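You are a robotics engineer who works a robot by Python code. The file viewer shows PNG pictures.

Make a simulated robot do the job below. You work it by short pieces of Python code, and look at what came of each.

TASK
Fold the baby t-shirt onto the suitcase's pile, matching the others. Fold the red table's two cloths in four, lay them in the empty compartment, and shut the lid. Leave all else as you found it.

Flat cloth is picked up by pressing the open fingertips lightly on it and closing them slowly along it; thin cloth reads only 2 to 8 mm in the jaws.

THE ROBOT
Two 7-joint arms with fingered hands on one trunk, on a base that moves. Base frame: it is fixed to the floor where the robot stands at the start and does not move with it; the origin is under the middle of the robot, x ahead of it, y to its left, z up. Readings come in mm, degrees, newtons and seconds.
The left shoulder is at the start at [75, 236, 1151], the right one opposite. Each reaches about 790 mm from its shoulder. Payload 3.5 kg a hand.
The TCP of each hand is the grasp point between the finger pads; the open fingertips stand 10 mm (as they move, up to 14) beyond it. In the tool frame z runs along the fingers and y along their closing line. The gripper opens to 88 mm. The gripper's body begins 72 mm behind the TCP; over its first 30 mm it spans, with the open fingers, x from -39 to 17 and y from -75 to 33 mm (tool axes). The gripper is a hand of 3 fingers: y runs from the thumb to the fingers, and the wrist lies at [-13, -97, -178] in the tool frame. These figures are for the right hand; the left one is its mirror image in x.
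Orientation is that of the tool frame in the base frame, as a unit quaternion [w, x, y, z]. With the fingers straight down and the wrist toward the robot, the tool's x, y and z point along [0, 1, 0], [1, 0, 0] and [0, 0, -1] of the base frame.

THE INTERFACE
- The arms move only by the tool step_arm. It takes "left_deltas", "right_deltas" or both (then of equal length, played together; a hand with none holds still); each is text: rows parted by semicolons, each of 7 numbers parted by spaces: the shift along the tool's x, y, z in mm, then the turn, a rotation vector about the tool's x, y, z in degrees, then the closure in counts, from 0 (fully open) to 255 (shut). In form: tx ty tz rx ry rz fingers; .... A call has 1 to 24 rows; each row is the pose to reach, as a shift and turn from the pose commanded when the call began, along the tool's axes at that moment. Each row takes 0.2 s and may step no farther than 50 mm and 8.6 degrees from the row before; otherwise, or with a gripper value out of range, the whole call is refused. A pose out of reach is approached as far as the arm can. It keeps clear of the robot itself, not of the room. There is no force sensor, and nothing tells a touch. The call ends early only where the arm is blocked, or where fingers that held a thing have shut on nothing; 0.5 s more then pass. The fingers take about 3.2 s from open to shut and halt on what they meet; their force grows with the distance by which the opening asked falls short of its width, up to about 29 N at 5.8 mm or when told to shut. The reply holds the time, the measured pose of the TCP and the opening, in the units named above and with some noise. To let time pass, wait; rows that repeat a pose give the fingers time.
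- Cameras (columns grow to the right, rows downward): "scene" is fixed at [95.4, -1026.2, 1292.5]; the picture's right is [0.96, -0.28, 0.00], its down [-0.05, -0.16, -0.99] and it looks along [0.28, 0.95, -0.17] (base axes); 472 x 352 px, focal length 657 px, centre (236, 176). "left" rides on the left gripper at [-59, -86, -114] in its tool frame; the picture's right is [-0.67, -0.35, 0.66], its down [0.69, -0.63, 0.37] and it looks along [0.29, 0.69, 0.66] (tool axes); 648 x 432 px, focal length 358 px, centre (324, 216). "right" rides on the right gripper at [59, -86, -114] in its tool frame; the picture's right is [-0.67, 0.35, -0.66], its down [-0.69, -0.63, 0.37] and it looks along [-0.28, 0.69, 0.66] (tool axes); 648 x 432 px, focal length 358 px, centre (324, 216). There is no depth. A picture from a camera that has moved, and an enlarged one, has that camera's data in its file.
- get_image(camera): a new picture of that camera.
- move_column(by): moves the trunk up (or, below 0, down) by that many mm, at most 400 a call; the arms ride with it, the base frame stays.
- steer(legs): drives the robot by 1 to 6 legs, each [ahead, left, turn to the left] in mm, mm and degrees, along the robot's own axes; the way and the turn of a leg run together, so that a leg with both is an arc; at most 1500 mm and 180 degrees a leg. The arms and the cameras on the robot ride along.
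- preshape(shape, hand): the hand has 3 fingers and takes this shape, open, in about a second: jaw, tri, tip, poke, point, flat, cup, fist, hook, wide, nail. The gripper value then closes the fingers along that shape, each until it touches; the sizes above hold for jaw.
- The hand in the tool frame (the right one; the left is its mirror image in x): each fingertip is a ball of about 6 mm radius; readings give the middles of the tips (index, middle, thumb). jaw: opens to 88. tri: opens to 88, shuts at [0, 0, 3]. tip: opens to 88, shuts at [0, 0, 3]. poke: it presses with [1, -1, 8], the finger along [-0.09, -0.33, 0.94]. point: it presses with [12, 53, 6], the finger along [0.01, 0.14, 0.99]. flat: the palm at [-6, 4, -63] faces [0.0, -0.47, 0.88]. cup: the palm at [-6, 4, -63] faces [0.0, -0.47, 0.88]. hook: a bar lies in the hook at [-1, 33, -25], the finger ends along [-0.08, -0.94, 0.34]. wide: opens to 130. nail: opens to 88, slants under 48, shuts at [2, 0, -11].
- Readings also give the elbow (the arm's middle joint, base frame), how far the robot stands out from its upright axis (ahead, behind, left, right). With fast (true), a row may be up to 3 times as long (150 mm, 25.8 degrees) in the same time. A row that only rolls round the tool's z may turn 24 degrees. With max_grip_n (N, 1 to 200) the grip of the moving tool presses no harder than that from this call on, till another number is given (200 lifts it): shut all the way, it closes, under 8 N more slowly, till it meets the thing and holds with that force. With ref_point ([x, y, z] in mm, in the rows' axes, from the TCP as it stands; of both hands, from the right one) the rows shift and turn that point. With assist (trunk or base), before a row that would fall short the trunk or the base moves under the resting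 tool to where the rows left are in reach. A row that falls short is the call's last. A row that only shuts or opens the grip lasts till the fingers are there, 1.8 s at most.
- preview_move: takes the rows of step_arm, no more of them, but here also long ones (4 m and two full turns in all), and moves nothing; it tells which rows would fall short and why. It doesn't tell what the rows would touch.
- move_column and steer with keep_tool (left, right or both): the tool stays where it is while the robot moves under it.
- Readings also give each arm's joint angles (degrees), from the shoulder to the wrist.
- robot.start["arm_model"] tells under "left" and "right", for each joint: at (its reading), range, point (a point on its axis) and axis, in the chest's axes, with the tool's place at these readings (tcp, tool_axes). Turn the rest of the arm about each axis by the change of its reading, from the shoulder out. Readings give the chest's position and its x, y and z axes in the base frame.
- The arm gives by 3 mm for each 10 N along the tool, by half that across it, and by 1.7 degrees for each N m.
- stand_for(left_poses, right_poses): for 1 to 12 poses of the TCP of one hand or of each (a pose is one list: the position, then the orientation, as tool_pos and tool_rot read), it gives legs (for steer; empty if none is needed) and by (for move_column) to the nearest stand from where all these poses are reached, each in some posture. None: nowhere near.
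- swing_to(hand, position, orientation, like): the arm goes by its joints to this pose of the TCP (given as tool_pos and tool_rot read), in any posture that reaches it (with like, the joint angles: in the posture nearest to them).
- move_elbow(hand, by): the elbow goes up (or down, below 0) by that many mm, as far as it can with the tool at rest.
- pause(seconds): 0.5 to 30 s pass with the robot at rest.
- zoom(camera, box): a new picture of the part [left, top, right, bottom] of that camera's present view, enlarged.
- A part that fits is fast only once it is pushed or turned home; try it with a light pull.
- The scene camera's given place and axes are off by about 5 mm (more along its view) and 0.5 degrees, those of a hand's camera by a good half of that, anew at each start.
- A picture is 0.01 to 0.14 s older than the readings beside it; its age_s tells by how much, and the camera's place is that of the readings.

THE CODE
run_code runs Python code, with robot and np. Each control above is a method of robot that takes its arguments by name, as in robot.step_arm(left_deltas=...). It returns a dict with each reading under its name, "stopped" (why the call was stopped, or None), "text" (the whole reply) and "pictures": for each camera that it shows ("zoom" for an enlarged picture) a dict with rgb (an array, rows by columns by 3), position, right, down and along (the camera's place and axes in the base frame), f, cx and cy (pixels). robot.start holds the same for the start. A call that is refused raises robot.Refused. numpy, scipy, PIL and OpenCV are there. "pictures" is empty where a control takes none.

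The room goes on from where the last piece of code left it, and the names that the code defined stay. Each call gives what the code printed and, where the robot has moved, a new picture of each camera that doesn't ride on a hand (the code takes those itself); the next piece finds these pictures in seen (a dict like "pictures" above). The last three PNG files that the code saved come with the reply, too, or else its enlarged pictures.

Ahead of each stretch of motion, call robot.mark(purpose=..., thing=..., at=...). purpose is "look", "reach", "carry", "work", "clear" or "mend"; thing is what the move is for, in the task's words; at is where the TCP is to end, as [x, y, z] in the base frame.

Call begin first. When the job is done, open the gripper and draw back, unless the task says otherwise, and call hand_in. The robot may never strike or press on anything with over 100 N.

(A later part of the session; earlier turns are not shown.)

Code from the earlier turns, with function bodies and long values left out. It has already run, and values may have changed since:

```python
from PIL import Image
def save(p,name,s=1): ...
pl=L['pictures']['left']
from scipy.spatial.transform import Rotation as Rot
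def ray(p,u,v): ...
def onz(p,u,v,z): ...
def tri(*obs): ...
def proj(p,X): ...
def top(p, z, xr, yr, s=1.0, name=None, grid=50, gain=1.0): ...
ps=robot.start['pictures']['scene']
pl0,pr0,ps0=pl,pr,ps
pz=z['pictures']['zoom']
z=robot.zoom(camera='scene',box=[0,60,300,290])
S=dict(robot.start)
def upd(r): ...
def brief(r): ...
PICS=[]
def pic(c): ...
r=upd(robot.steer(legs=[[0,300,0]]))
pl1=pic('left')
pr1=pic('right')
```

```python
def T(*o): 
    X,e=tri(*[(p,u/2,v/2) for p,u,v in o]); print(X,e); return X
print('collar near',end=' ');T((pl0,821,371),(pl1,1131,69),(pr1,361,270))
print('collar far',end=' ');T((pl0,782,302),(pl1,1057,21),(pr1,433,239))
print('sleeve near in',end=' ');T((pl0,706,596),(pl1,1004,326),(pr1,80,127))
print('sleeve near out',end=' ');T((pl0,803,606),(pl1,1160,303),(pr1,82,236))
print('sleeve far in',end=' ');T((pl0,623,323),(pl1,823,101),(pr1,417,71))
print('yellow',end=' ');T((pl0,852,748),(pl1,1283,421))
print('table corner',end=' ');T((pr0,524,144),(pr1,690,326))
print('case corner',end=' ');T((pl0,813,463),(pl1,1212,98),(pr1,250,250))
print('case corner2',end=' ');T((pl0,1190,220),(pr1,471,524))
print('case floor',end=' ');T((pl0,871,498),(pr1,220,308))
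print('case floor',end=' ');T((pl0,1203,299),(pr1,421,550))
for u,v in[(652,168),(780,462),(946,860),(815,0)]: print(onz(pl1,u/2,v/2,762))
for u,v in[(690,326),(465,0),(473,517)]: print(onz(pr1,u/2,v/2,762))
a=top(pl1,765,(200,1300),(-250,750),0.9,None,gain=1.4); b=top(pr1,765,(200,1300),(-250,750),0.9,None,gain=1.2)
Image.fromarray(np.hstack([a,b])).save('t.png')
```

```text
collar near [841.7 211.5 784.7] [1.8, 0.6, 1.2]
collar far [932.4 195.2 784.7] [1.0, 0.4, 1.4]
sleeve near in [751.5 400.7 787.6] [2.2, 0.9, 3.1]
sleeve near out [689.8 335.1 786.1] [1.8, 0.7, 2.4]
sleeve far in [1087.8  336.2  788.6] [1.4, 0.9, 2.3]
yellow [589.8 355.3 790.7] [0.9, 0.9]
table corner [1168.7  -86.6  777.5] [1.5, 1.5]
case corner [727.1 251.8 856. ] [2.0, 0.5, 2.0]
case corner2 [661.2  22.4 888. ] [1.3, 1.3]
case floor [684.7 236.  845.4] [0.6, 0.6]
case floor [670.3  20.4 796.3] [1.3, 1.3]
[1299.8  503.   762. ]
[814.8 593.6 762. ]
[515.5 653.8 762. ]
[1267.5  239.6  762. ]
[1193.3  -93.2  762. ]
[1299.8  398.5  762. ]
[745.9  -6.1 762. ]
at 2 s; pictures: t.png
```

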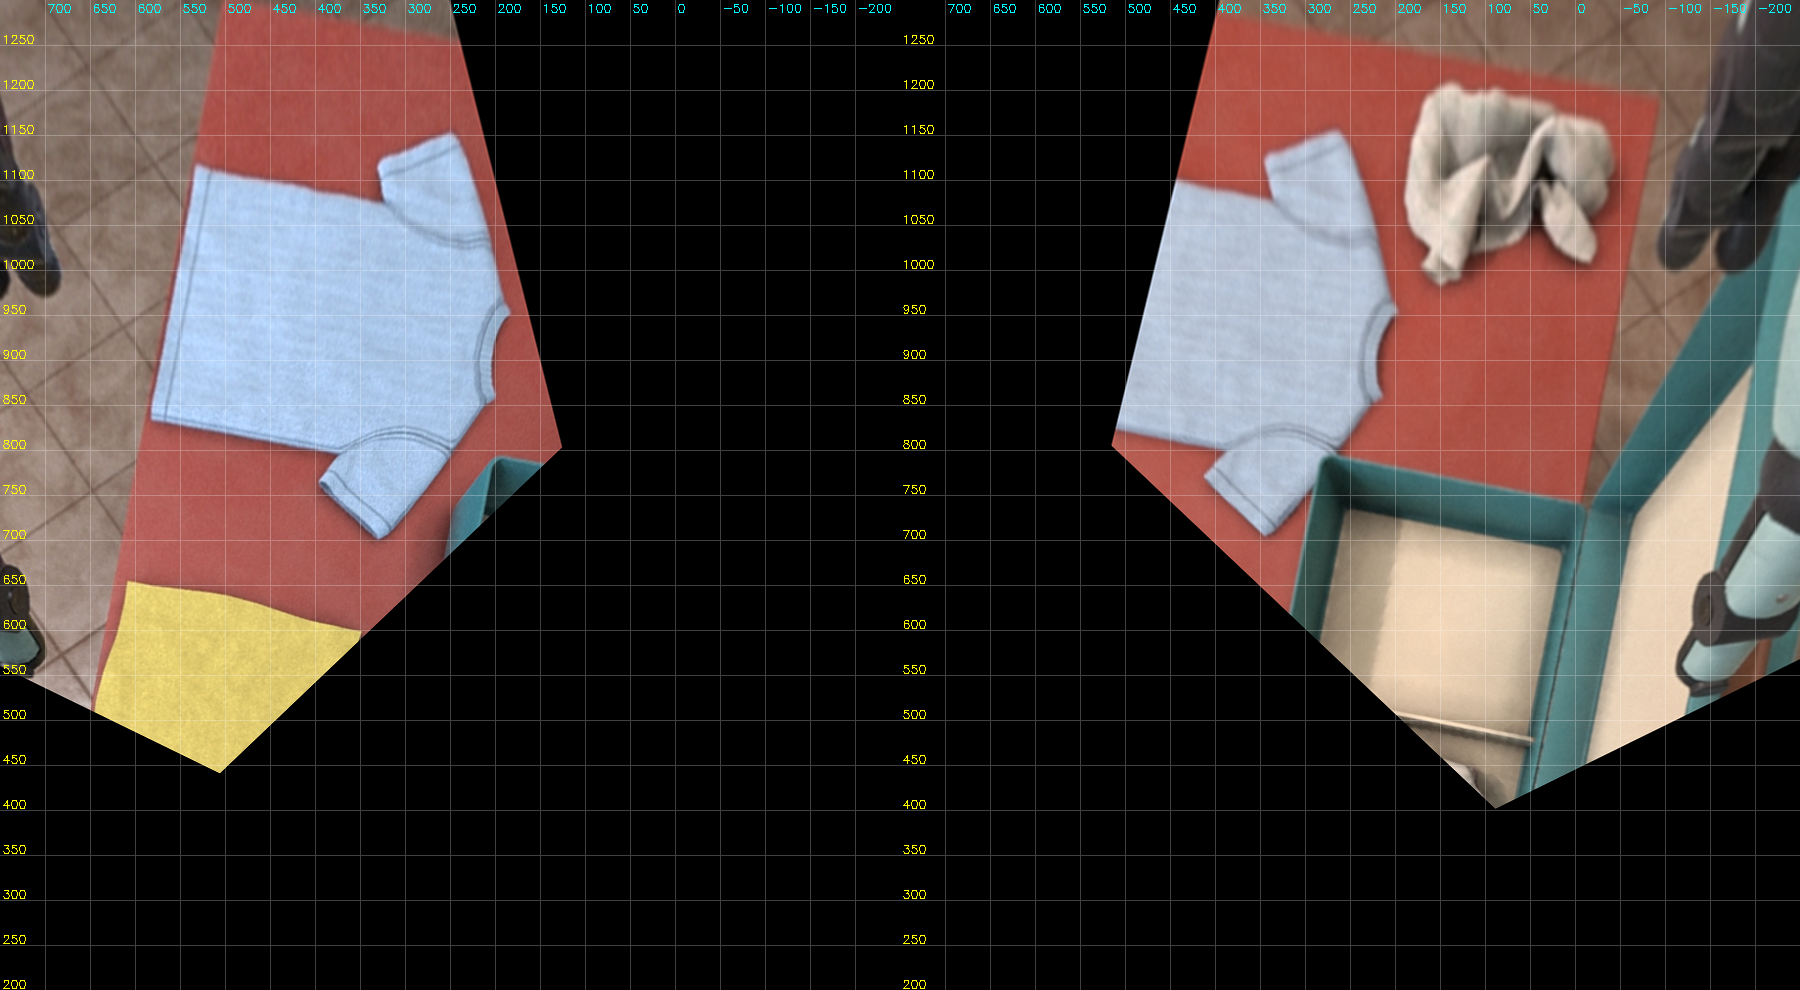

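```python
ZT=779
for u,v in[(652,168),(780,462),(946,860),(815,0)]: print(onz(pl1,u/2,v/2,ZT))
for u,v in[(690,326),(465,0),(473,517)]: print(onz(pr1,u/2,v/2,ZT))
top(pl1,0,(-200,3200),(0,3400),0.3,'t.png',grid=250,gain=1.6)
z=robot.zoom(camera='left',box=[0,216,324,432]); save(z['pictures']['zoom'],'z.png',2)
z=robot.zoom(camera='scene',box=[0,150,250,352]); save(z['pictures']['zoom'],'z2.png',2)
```

```text
[1270.4  502.2  779. ]
[802.1 589.7 779. ]
[513.  647.8 779. ]
[1239.2  247.8  779. ]
[1169.   -86.5  779. ]
[1272.3  390.2  779. ]
[735.3  -2.1 779. ]
at 2 s; pictures: t.png, z.png, z2.png
```

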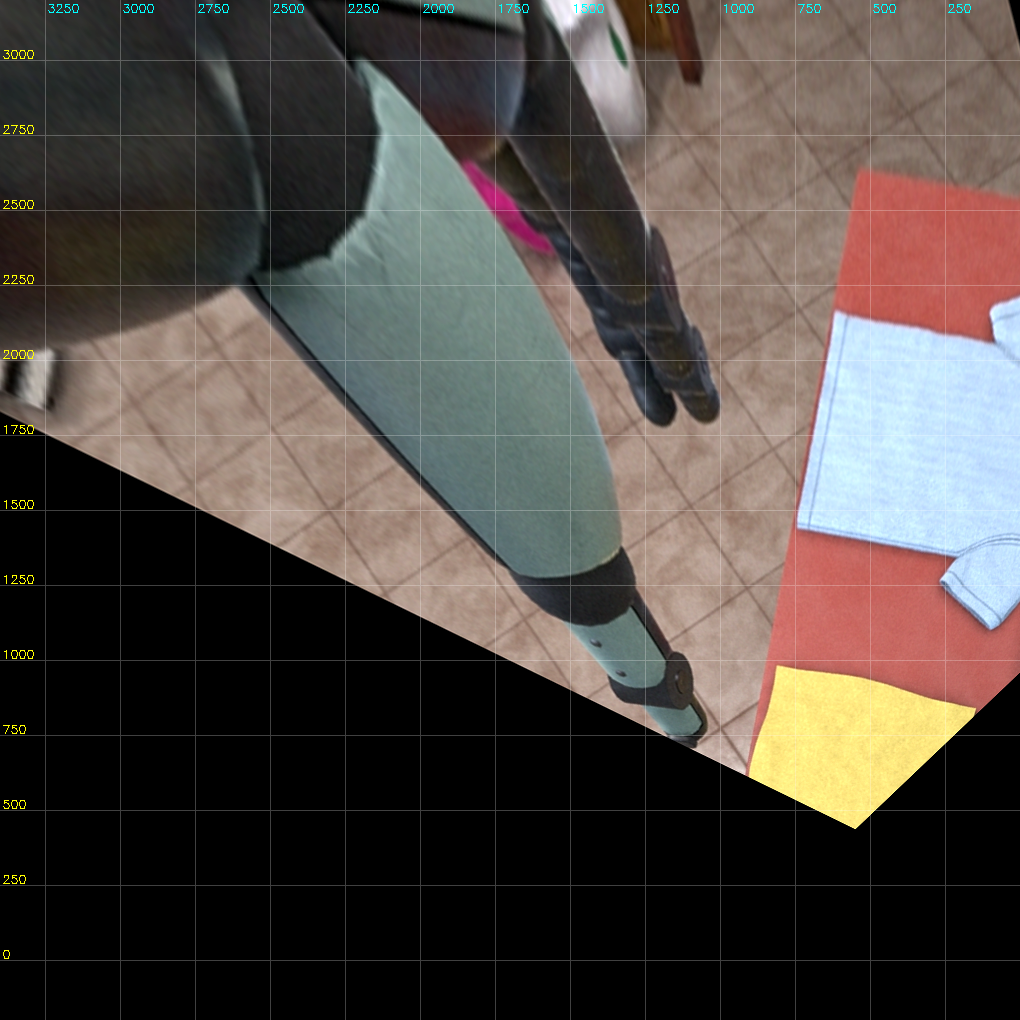

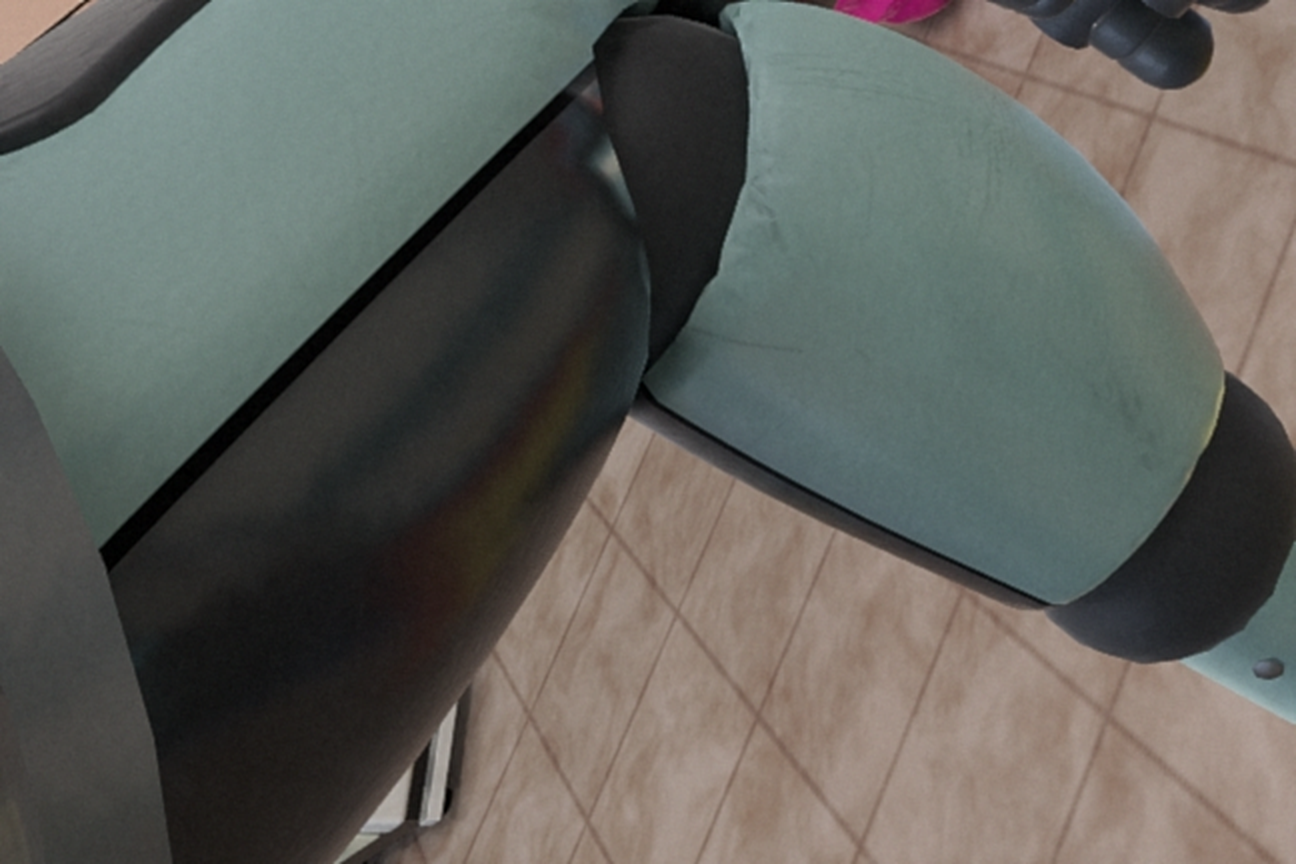

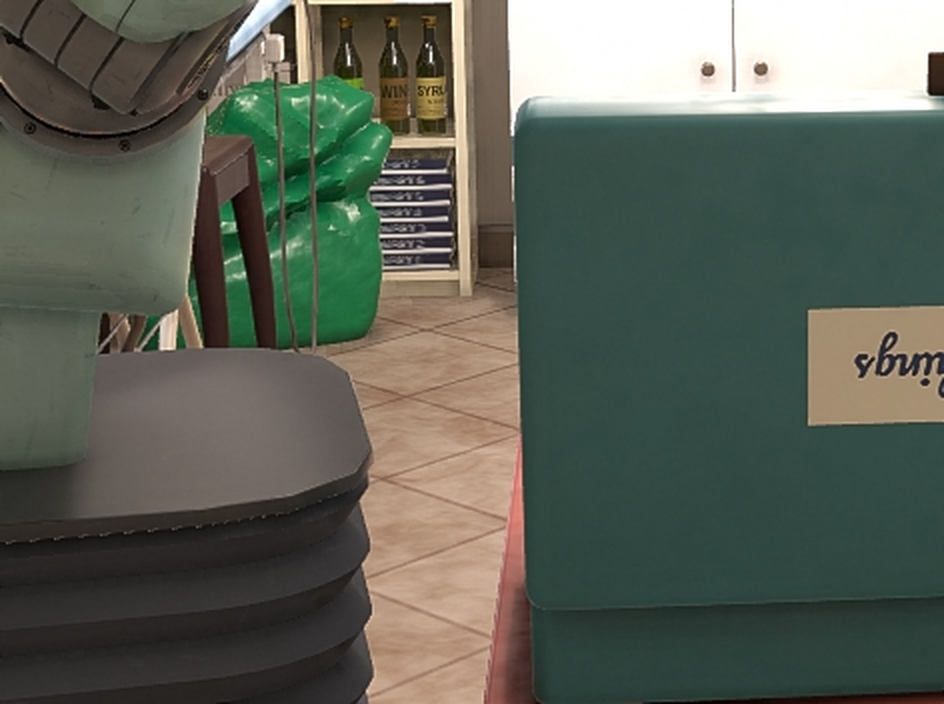

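```python
TH=np.radians(-100.9); RT=Rot.from_euler('z',TH).as_matrix(); OT=np.array([809.,591.,0])
def t2b(p): return RT@np.array(p,float)+OT
def b2t(p): return RT.T@(np.array(p,float)-OT)
def ptab(p):
    q=dict(p); q['position']=b2t(p['position'])
    for k in('right','down','along'): q[k]=RT.T@np.array(p[k])
    return q
def pic(c):
    r=robot.get_image(camera=c); p=ptab(r['pictures'][c]); PICS.append(p); return p
def mark(purpose,thing,at): robot.mark(purpose=purpose,thing=thing,at=[round(float(v),1) for v in t2b(at)])
mark('reach','baby t-shirt (drive to the long side of the red table)',[-40,25,1142])
r=upd(robot.steer(legs=[[0,303,0],[0,1057,-100.9]])); brief(r)
print(b2t(r['robot x, y, heading']))
pl2=pic('left');pr2=pic('right'); save(pl2,'l.png',2); save(pr2,'r.png',2)
```

```text
stopped: None t 9.2
left [832.3, 624.4, 1142.8] [-0.002, 0.995, -0.1, 0.0] gap 87.8 elb [1089.0, 814.0, 1168.0] j [79.4, 65.1, -30.9, 107.3, 112.6, -125.2, 94.1]
right [380.5, 758.9, 1202.1] [0.0, 0.995, -0.099, 0.001] gap 87.8 elb [236.0, 1101.0, 1347.0] j [147.7, 83.8, -111.6, 110.5, -104.4, 82.4, -150.8]
base [710.3, 1190.7, -101.4] chest [707.8, 1173.1, 1143.0] [-220.0, 234.0]
[-570.2 -210.3 -101.4]
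at 9 s; pictures: scene, l.png, r.png
```

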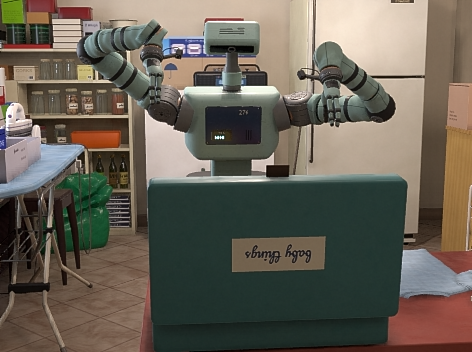

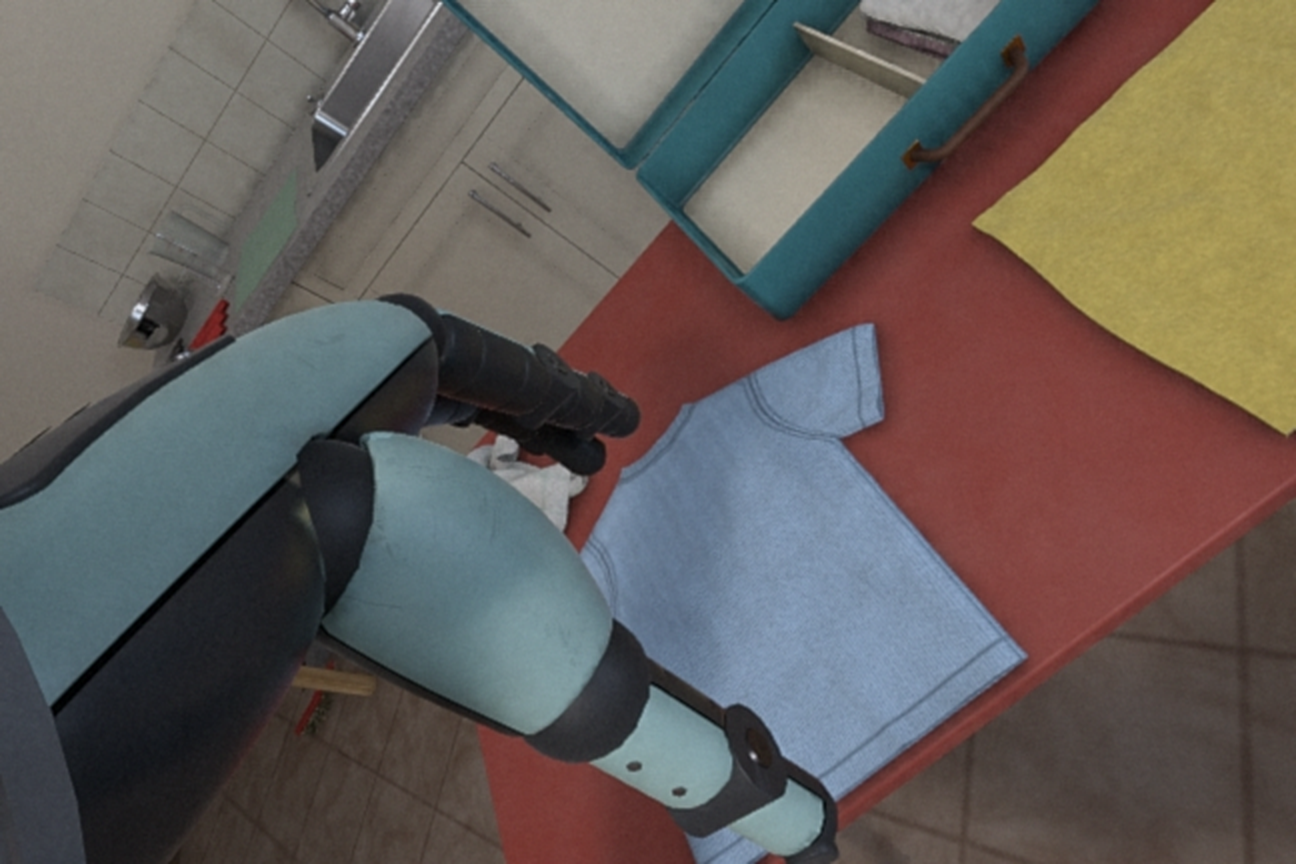

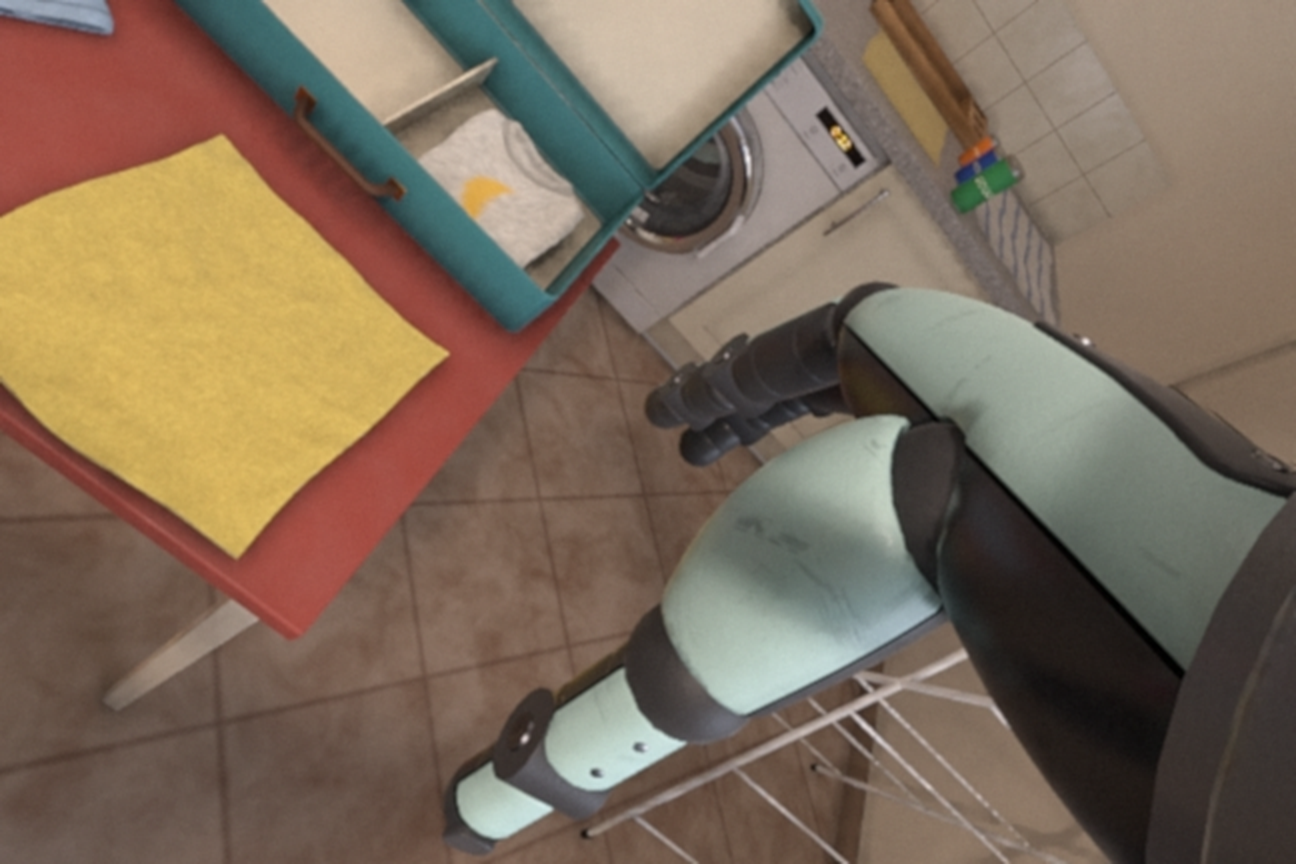

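```python
def zoom(c,box,name=None,s=2,gain=1):
    p=ptab(robot.zoom(camera=c,box=box)['pictures']['zoom'])
    if name:
        q=dict(p);q['rgb']=np.clip(p['rgb']*float(gain),0,255).astype(np.uint8); save(q,name,s)
    return p
zr2=zoom('right',[180,20,330,150],'z.png')
zl2=zoom('left',[380,0,540,100],'z2.png',gain=1.5)
a=top(pl2,785,(-50,700),(-550,550),0.85,None,gain=1.4); b=top(pr2,785,(-50,700),(-550,550),0.85,None,gain=1.2)
Image.fromarray(np.hstack([a,b])).save('t.png')
```

```text
at 9 s; pictures: z.png, z2.png, t.png
```

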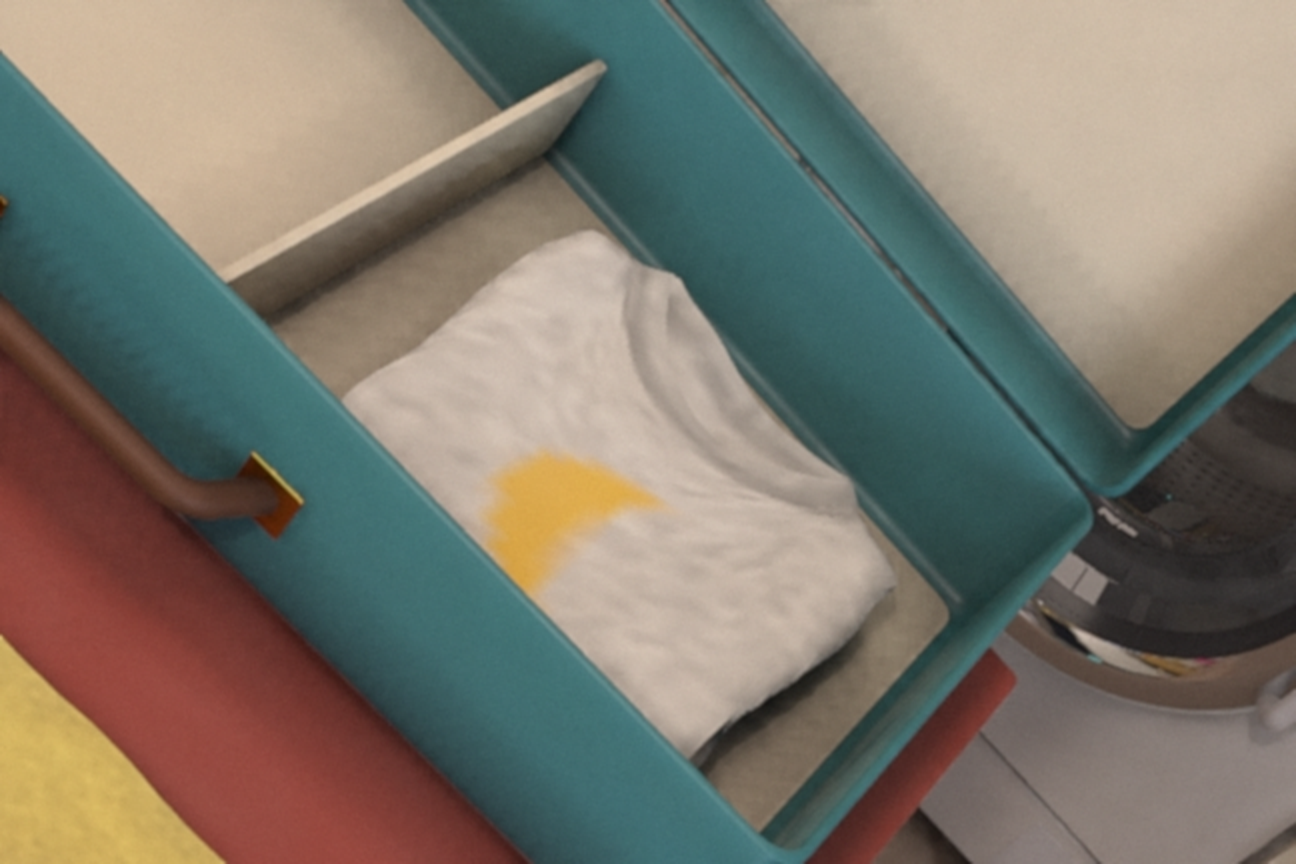

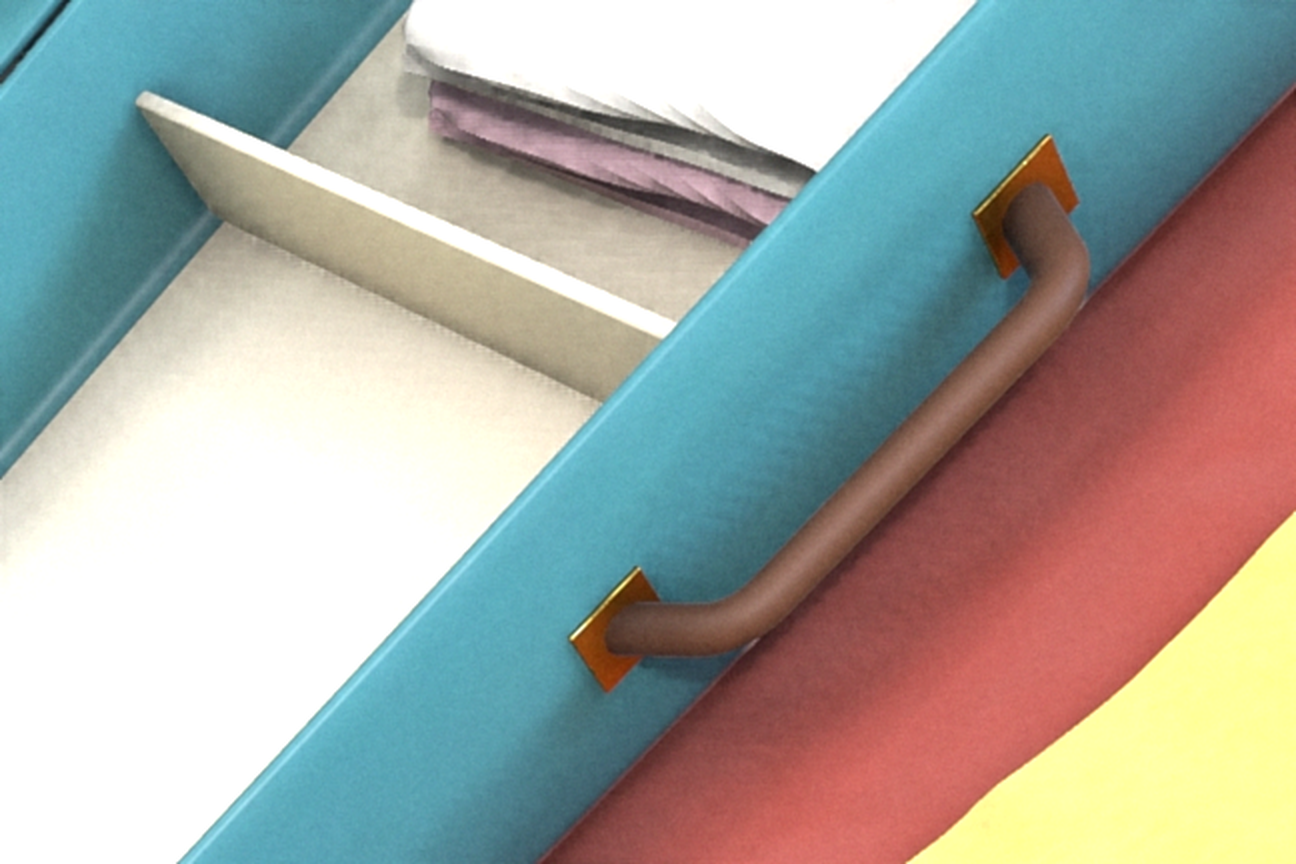

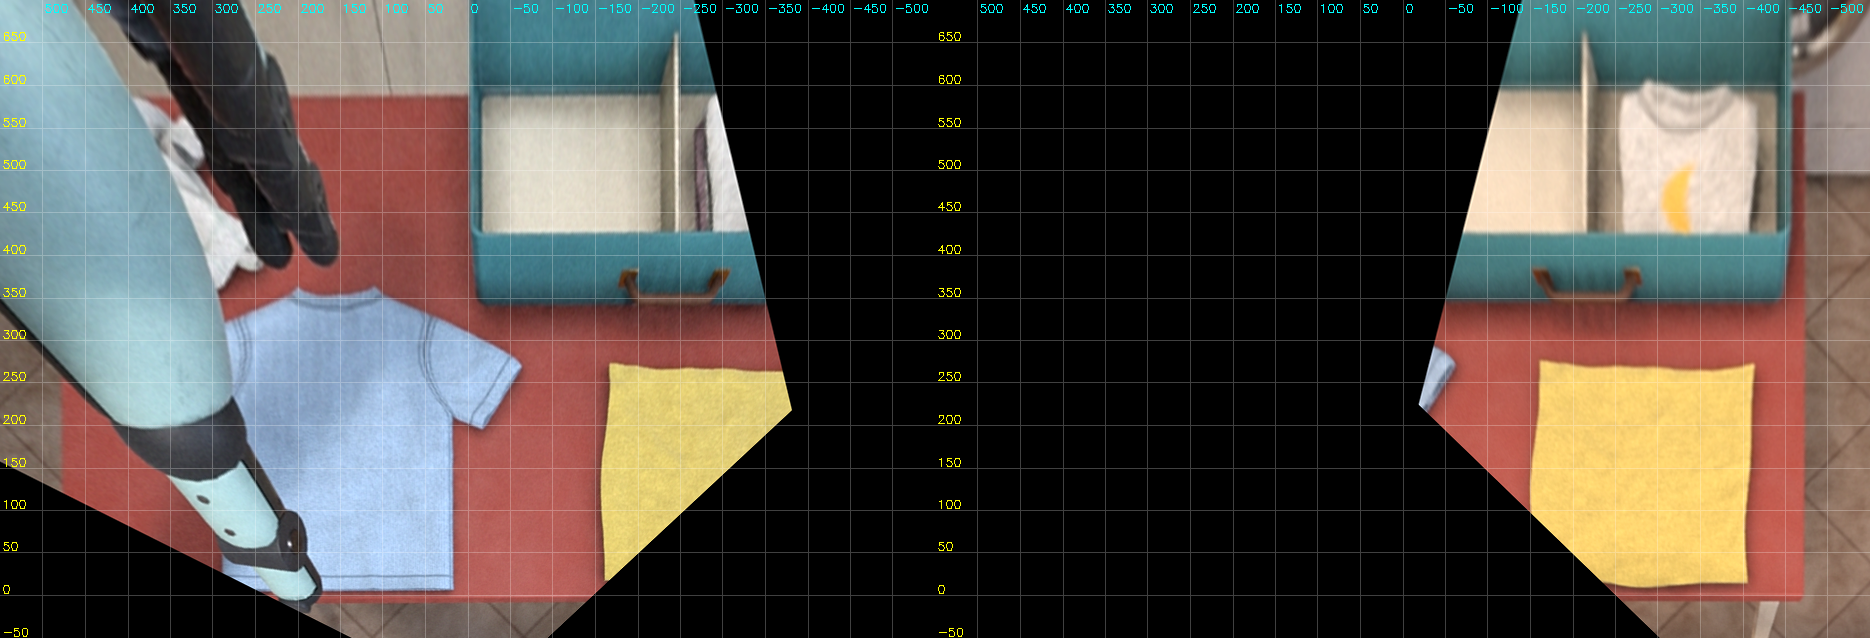

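```python
P0l,P0r,P1l,P1r=[ptab(p) for p in (pl0,pr0,pl1,pr1)]
print('divider top back',end=' ');T((pl2,796,24),(pr2,496,60),(zr2,603,65),(zl2,140,97))
print('divider floor back',end=' ');T((zl2,222,222),(zr2,548,152))
print('plate top',end=' ');T((zl2,1049,136),(zr2,303,501))
print('plate top l',end=' ');T((zl2,974,212),(zr2,253,454))
print('yellow',end=' ');T((pl2,973,224),(pr2,222,134))
print('sleeve',end=' ');T((pl2,875,324),(pr2,113,33))
print('pile corner',end=' ');T((zl2,407,35),(zr2,592,231))
for n,p,u,v,z in [('case FL top',pl2,738,285,862),('case BL top',pl2,637,174,862),('case FR top',pr2,553,301,862),('case BR top',pr2,648,191,862),('table FR',pr2,298,630,779),('table BR',pr2,620,241,779),('hem R',pl2,1028,657,785),('pileL',zr2,592,231,812),('pileR',zr2,893,580,812),('pileL2',zr2,345,400,812),('pileR2',zr2,692,756,812),('collL',zr2,680,278,812),('collR',zr2,853,482,812)]:
    print(n,onz(p,u/2,v/2,z))
AM=robot.start['arm_model']
from scipy.optimize import least_squares
def fk(h,q,full=False):
    m=AM[h]; R=np.eye(3); t=np.zeros(3); pts=[];axs=[]
    for i in range(7):
        a=np.array(m['axis'][i]);a=a/np.linalg.norm(a);p=np.array(m['point'][i])
        pts.append(R@p+t); axs.append(R@a)
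        th=np.radians(q[i]-m['at'][i]);K=np.array([[0,-a[2],a[1]],[a[2],0,-a[0]],[-a[1],a[0],0]])
        Ri=np.eye(3)+np.sin(th)*K+(1-np.cos(th))*K@K
        t=R@(p-Ri@p)+t; R=R@Ri
    P=R@np.array(m['tcp'])+t; Q=R@np.array(m['tool_axes']).T
    return (P,Q,np.array(pts),np.array(axs)) if full else (P,Q)
def q2R(q): return Rot.from_quat([q[1],q[2],q[3],q[0]]).as_matrix()
def R2q(R): x=Rot.from_matrix(R).as_quat(); return [float(x[3]),float(x[0]),float(x[1]),float(x[2])]
def meas(h): return b2t(S[h+'_tool_pos']),RT.T@q2R(S[h+'_tool_rot'])
def chest(): return b2t(S['chest position']),RT.T@np.array(S['chest axes']).T
for h in('left','right'):
    c,C=chest();P,Q=fk(h,S[h+'_joint angles']); print(c+C@P,meas(h)[0],np.degrees(Rot.from_matrix((C@Q).T@meas(h)[1]).magnitude()))
```

```text
divider top back [ 594.9 -228.3  825.1] [1.8, 0.8, 1.5, 0.7]
divider floor back [ 603.1 -228.6  778.3] [2.1, 2.1]
plate top [ 340.  -286.6  826.4] [0.8, 0.8]
plate top l [ 340.2 -269.6  826. ] [0.4, 0.4]
yellow [ 266.7 -165.1  793.6] [1.7, 1.7]
sleeve [268.9 -64.1 788.1] [2.5, 2.5]
pile corner [ 535.1 -268.   818.1] [1.5, 1.5]
case FL top [335.7 -11.5 862. ]
case BL top [578.2 -12.7 862. ]
case FR top [ 339.8 -444.9  862. ]
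case BR top [ 596.7 -446.   862. ]
table FR [   3.6 -467.5  779. ]
table BR [ 605.  -469.5  779. ]
hem R [  6.5  17.1 785. ]
pileL [ 546.3 -266.1  812. ]
pileR [ 539.1 -413.3  812. ]
pileL2 [ 398.5 -267.5  812. ]
pileR2 [ 398.9 -406.1  812. ]
collL [ 566.  -293.8  812. ]
collR [ 560.9 -380.7  812. ]
[ -40.9   16.6 1146.1] [ -37.2   16.6 1142.8] 0.2524439918990677
[ -87.8 -452.4 1205.3] [ -83.8 -452.5 1202.1] 0.26817596943533223
at 9 s; pictures: none, as the robot has not moved
```

```python
R0=np.array([[0,1,0],[1,0,0],[0,0,-1.]]).T
def rx(a): return Rot.from_euler('x',a,degrees=True).as_matrix()
def ry(a): return Rot.from_euler('y',a,degrees=True).as_matrix()
def rz(a): return Rot.from_euler('z',a,degrees=True).as_matrix()
def ori(yaw=0,roll=0,pitch=0):
    # roll: about the closing line (+ = wrist leans to the hand's right); pitch: + = wrist leans back/down
    return rz(yaw)@ry(-pitch)@rx(roll)@R0
LIM=np.array(AM['left']['range'],float)
CH0=(np.array([19.6+3.8,0,1143-3.3]),np.array([[0.9889,0,-0.1485],[0,1,0],[0.1485,0,0.9889]]).T)
def ik(h,P,Q,q0,ch,it=60,pref=0.15):
    c,C=ch; Pt=C.T@(np.array(P,float)-c); Qt=C.T@Q; q=np.array(q0,float)
    mid=LIM.mean(1); half=(LIM[:,1]-LIM[:,0])/2
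    for k in range(it):
        p,R,pts,ax=fk(h,q,True)
        e=np.r_[Pt-p,200*Rot.from_matrix(Qt@R.T).as_rotvec()]
        J=np.vstack([np.cross(ax,p-pts).T,200*ax.T])
        Ji=J.T@np.linalg.inv(J@J.T+100*np.eye(6))
        g=-((q-mid)/half)**5
        dq=Ji@e+((np.eye(7)-np.linalg.pinv(J)@J)@g*pref if k<it-10 else 0)
        m=np.abs(dq).max()
        if m>0.2: dq*=0.2/m
        q=np.clip(q+np.degrees(dq),LIM[:,0],LIM[:,1])
    p,R=fk(h,q); err=np.linalg.norm(p-Pt)+200*Rot.from_matrix(Qt@R.T).magnitude()
    return q,err
def chest_at(X,Y,hd=0,dz=0):
    R=rz(hd); return np.array([X,Y,dz])+R@CH0[0],R@CH0[1]
def spheres(h,P,Q,q=None,ch=None):
    s=1 if h=='right' else -1
    L=[((0,0,-2),16),((0,22,-25),18),((0,-22,-25),14),((-3,30,-55),22),((-3,-30,-60),18),((-8,-5,-80),30),((-10,-40,-100),32),((-12,-65,-140),48),((-13,-97,-178),52),((62,-92,-122),24),((35,-90,-140),16)]
    out=[(np.array(P)+Q@np.array([s*a[0],a[1],a[2]]),r) for a,r in L]
    if q is not None:
        _,_,pts,_=fk(h,q,True); W=[ch[0]+ch[1]@p for p in pts]
        for f in(0.2,0.4,0.6,0.8,1): out.append((W[5]+(W[3]-W[5])*f,50+10*f))
        for f in(0.3,0.6): out.append((W[3]+(W[1]-W[3])*f,62))
    return out
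def sdist(A,B): return min(np.linalg.norm(a-b)-r-s for a,r in A for b,s in B)
def check(Lp,Rp,ch,q0=None,every=1):
    q={'left':S['left_joint angles'],'right':S['right_joint angles']} if q0 is None else dict(q0)
    n=len(Lp or Rp)
    for i in range(n):
        sp={};txt=''
        for h,pp in(('left',Lp),('right',Rp)):
            if not pp: continue
            q[h],e=ik(h,pp[i][0],pp[i][1],q[h],ch,it=60 if i==0 else 30)
            sp[h]=spheres(h,pp[i][0],pp[i][1],q[h],ch)
            mg=np.minimum(q[h]-LIM[:,0],LIM[:,1]-q[h]); el=ch[0]+ch[1]@fk(h,q[h],True)[2][3]
            txt+=f"{h[0]} e{e:.0f} q{np.round(q[h]).astype(int)} mg{mg.min():.0f} el{np.round(el).astype(int)} | "
        if len(sp)==2: txt+=f"d{sdist(sp['left'],sp['right']):.0f}"
        if i%every==0 or i==n-1: print(i,txt)
    return q
def arc(p0,p1,hgt,n):
    p0=np.array(p0,float);p1=np.array(p1,float)
    return [p0+(p1-p0)*(1-np.cos(t))/2+np.array([0,0,hgt*np.sin(t)]) for t in np.linspace(0,np.pi,n)]
for Xr in(-330,):
  ch=chest_at(Xr,150)
  n=5
  Lp=[(p,ori(-10,r)) for p,r in zip(arc([30,27,790],[30,131,795],45,n),np.linspace(25,-45,n))]
  Rp=[(p,ori(10,r)) for p,r in zip(arc([250,-35,790],[250,193,795],100,n),np.linspace(25,-45,n))]
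  q=check(Lp,Rp,ch)
  Rp=[(p,ori(10,r)) for p,r in zip(arc([30,277,790],[30,173,795],45,n),np.linspace(-25,45,n))]
  Lp=[(p,ori(-10,r)) for p,r in zip(arc([250,339,790],[250,111,795],100,n),np.linspace(-25,45,n))]
  q=check(Lp,Rp,ch,q)
print(ori(0,30)@np.array([0,0,-178.]),ori(0,0,30)@np.array([0,0,-178.]))
```

```text
0 l e0 q[  95   -9 -101   82   92 -119  141] mg14 el[   1  226 1085] | r e0 q[  81   59 -104   86 -113   10 -120] mg43 el[ -12 -272 1123] | d96
1 l e0 q[  92    6  -95  103   80 -113  147] mg25 el[  36  301 1091] | r e0 q[  91   58 -100   99 -138   43 -115] mg26 el[   2 -253 1169] | d100
2 l e0 q[  70   23  -81  121   60 -111  138] mg23 el[  19  415 1010] | r e0 q[ 110   38 -112   95 -138   62 -112] mg26 el[  42 -135 1225] | d97
3 l e0 q[ 48  35 -69 128  38 -86 120] mg16 el[-56 510 946] | r e0 q[ 114   10 -121   73 -129   73 -120] mg26 el[  36   11 1203] | d84
4 l e0 q[ 31  41 -62 123  24 -50 106] mg21 el[-131  554  918] | r e0 q[  97  -16 -127   32 -134   86 -144] mg7 el[ -16   94 1075] | d39
0 l e0 q[ 64  60 -77  86  80 -26  50] mg58 el[ -42  592 1069] | r e0 q[ 118  -18 -117   81 -130   89  -95] mg5 el[ -35  132 1167] | d96
1 l e0 q[ 73  58 -74  99  68 -58  78] mg45 el[ -17  574 1101] | r e0 q[ 123   -3 -115  102 -137   76  -71] mg20 el[  -3   83 1222] | d100
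2 l e0 q[ 84  41 -77  95  71 -89  92] mg49 el[  35  483 1113] | r e0 q[ 119   12 -119  119 -160   70  -48] mg4 el[  30    7 1234] | d97
3 l e0 q[  89   16  -84   74   72 -104   96] mg39 el[  48  354 1095] | r e179 q[ 118   18 -132  131 -164   70  -18] mg0 el[  41  -31 1231] | d78
4 l e0 q[  83  -10  -88   35   58 -100   83] mg13 el[ -10  237 1036] | r e303 q[ 134  -23 -147  137 -164   94   48] mg0 el[ -69  157 1207] | d33
[  0.  -89.  154.2] [-89.    0.  154.2]
at 9 s; pictures: none, as the robot has not moved
```

```python
for Xr,Yr,yw in((-320,150,15),(-320,150,30)):
  print(Xr,Yr,yw)
  ch=chest_at(Xr,Yr)
  n=5
  Lp=[(p,ori(-yw,r)) for p,r in zip(arc([30,27,790],[30,131,795],45,n),np.linspace(0,-35,n))]
  Rp=[(p,ori(15,r)) for p,r in zip(arc([250,-35,790],[250,193,795],100,n),np.linspace(0,-35,n))]
  q=check(Lp,Rp,ch,every=2)
  Rp=[(p,ori(yw,r)) for p,r in zip(arc([30,277,790],[30,173,795],45,n),np.linspace(0,35,n))]
  Lp=[(p,ori(-15,r)) for p,r in zip(arc([250,339,790],[250,111,795],100,n),np.linspace(0,35,n))]
  q=check(Lp,Rp,ch,q,every=2)
def pose7(p,Q): return [float(v) for v in t2b(p)]+R2q(RT@Q)
r=robot.stand_for(left_poses=[pose7([30,27,790],ori(-15)),pose7([30,131,790],ori(-15,-35)),pose7([250,339,790],ori(-15)),pose7([250,111,790],ori(-15,35))],right_poses=[pose7([250,-35,790],ori(15)),pose7([250,193,790],ori(15,-35)),pose7([30,277,790],ori(15)),pose7([30,173,790],ori(15,35))])
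print(r['text'])
r=robot.stand_for(left_poses=[pose7([560,300,790],ori(0))]);print(r['text'])
```

```text
-320 150 15
0 l e0 q[  53    4  -73  103   48 -119  117] mg27 el[-38 347 922] | r e0 q[  82   57 -100   95 -150   42 -117] mg14 el[   8 -259 1125] | d65
2 l e0 q[  42   18  -60  124   46 -108  108] mg20 el[-69 434 897] | r e0 q[ 113   35 -116   97 -140   65 -114] mg24 el[  51 -117 1237] | d81
4 l e0 q[ 25  33 -53 125  36 -67  88] mg19 el[-146  525  887] | r e0 q[ 105   -5 -126   57 -132   75 -125] mg18 el[  27   61 1130] | d47
0 l e0 q[ 49  49 -50  95  57 -67  59] mg49 el[-50 571 997] | r e0 q[ 119   -5 -119  102 -147   68  -59] mg17 el[  11   84 1199] | d65
2 l e0 q[  72   35  -61   97   65 -105   84] mg47 el[  33  474 1048] | r e52 q[ 119   15 -122  123 -164   65  -38] mg0 el[  45   -9 1233] | d81
4 l e0 q[  78    2  -79   58   52 -102   86] mg25 el[  24  303 1023] | r e340 q[ 121    7 -145  137 -164   79    4] mg0 el[  37   23 1226] | d38
-320 150 30
0 l e0 q[  56   10  -74  106   46 -104  100] mg33 el[-23 371 935] | r e0 q[  82   57 -100   95 -150   42 -117] mg14 el[   8 -259 1125] | d65
2 l e0 q[ 49  26 -63 123  52 -91  94] mg21 el[-35 463 934] | r e0 q[ 113   35 -116   97 -140   65 -114] mg24 el[  51 -117 1237] | d66
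4 l e0 q[ 35  40 -57 120  52 -55  71] mg24 el[-101  545  923] | r e0 q[ 105   -5 -126   57 -132   75 -125] mg18 el[  27   61 1130] | d23
0 l e0 q[ 51  51 -53  95  57 -65  60] mg49 el[ -46  573 1006] | r e0 q[ 114    1 -119  105 -158   64  -69] mg6 el[  32   51 1188] | d65
2 l e0 q[  73   36  -63   97   66 -104   85] mg47 el[  35  475 1056] | r e45 q[  96   30 -105  123 -164   62  -79] mg0 el[  63 -117 1144] | d66
4 l e0 q[  78    3  -80   58   53 -102   86] mg26 el[  25  302 1026] | r e0 q[  47   44  -71  120 -161   47 -119] mg3 el[ -57 -252  967] | d16
legs: [[225.0, 375.0, 0.0]]
by: -100.0
legs: [[450.0, 225.0, 0.0]]
by: -100.0
at 9 s; pictures: scene
```

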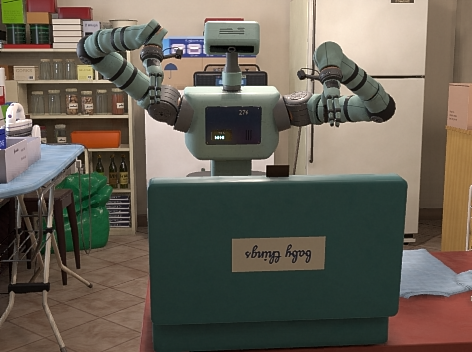

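```python
def base():
    x,y,hd=S['robot x, y, heading']; p=b2t([x,y,0]); return p[0],p[1],hd-np.degrees(TH)
def leg_to(X,Y,hd=0):
    x,y,h0=base(); d=rz(-h0)@np.array([X-x,Y-y,0]); dh=hd-h0
    th=np.radians(dh)
    if abs(th)>1e-3:
        V=np.array([[np.sin(th),-(1-np.cos(th))],[1-np.cos(th),np.sin(th)]])/th; d=np.linalg.solve(V,d[:2])
    return [round(float(d[0]),1),round(float(d[1]),1),round(float(dh),1)]
def tb():
    print('stopped:',S['stopped'],'t',S['t'],'base',np.array(base()),'chest',chest()[0],S['trunk travel left (down, up)'])
    for h in('left','right'):
        p,Q=meas(h); e=Rot.from_matrix(Q@R0.T).as_euler('ZYX',degrees=True)
        print(' ',h,p,'yaw,roll,pitch',np.array([e[0],e[2],-e[1]]),'gap',S[h+'_finger_gap'],'elb',b2t(S[h+'_elbow']),'j',np.round(S[h+'_joint angles']).astype(int))
print(fk('left',[79,65,-31,107,112,-125,94])[0],fk('right',[79,65,-31,107,112,-125,94])[0],fk('right',[79,65,-31,107,112,-125,94])[1])
mark('reach','baby t-shirt',[195,385,1142])
r=upd(robot.steer(legs=[leg_to(-335,155)])); tb()
pl3=pic('left');pr3=pic('right'); save(pl3,'l.png',2); save(pr3,'r.png',2)
a=top(pl3,785,(-50,700),(-550,550),0.85,None,gain=1.4); b=top(pr3,785,(-50,700),(-550,550),0.85,None,gain=1.2)
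Image.fromarray(np.hstack([a,b])).save('t.png')
```

```text
[505.8 233.1  75.6] [ 506.  -233.1   75.6] [[ 0.   1.   0.1]
 [ 1.  -0.   0. ]
 [ 0.   0.1 -1. ]]
stopped: None t 12.3 base [-338.   160.5    0.3] chest [-317.9  161.7 1143. ] [-220.0, 234.0]
  left [ 194.5  394.7 1141.7] yaw,roll,pitch [ 0.2 -0.3 -0.3] gap 87.8 elb [ -44.3  605.5 1168. ] j [  79   65  -31  107  113 -125   94]
  right [ 154.1  -74.8 1202.1] yaw,roll,pitch [ 0.2 -0.1 -0.1] gap 87.8 elb [-152.5 -287.  1347. ] j [ 148   84 -112  110 -104   82 -151]
at 12 s; pictures: scene, l.png, r.png, t.png
```

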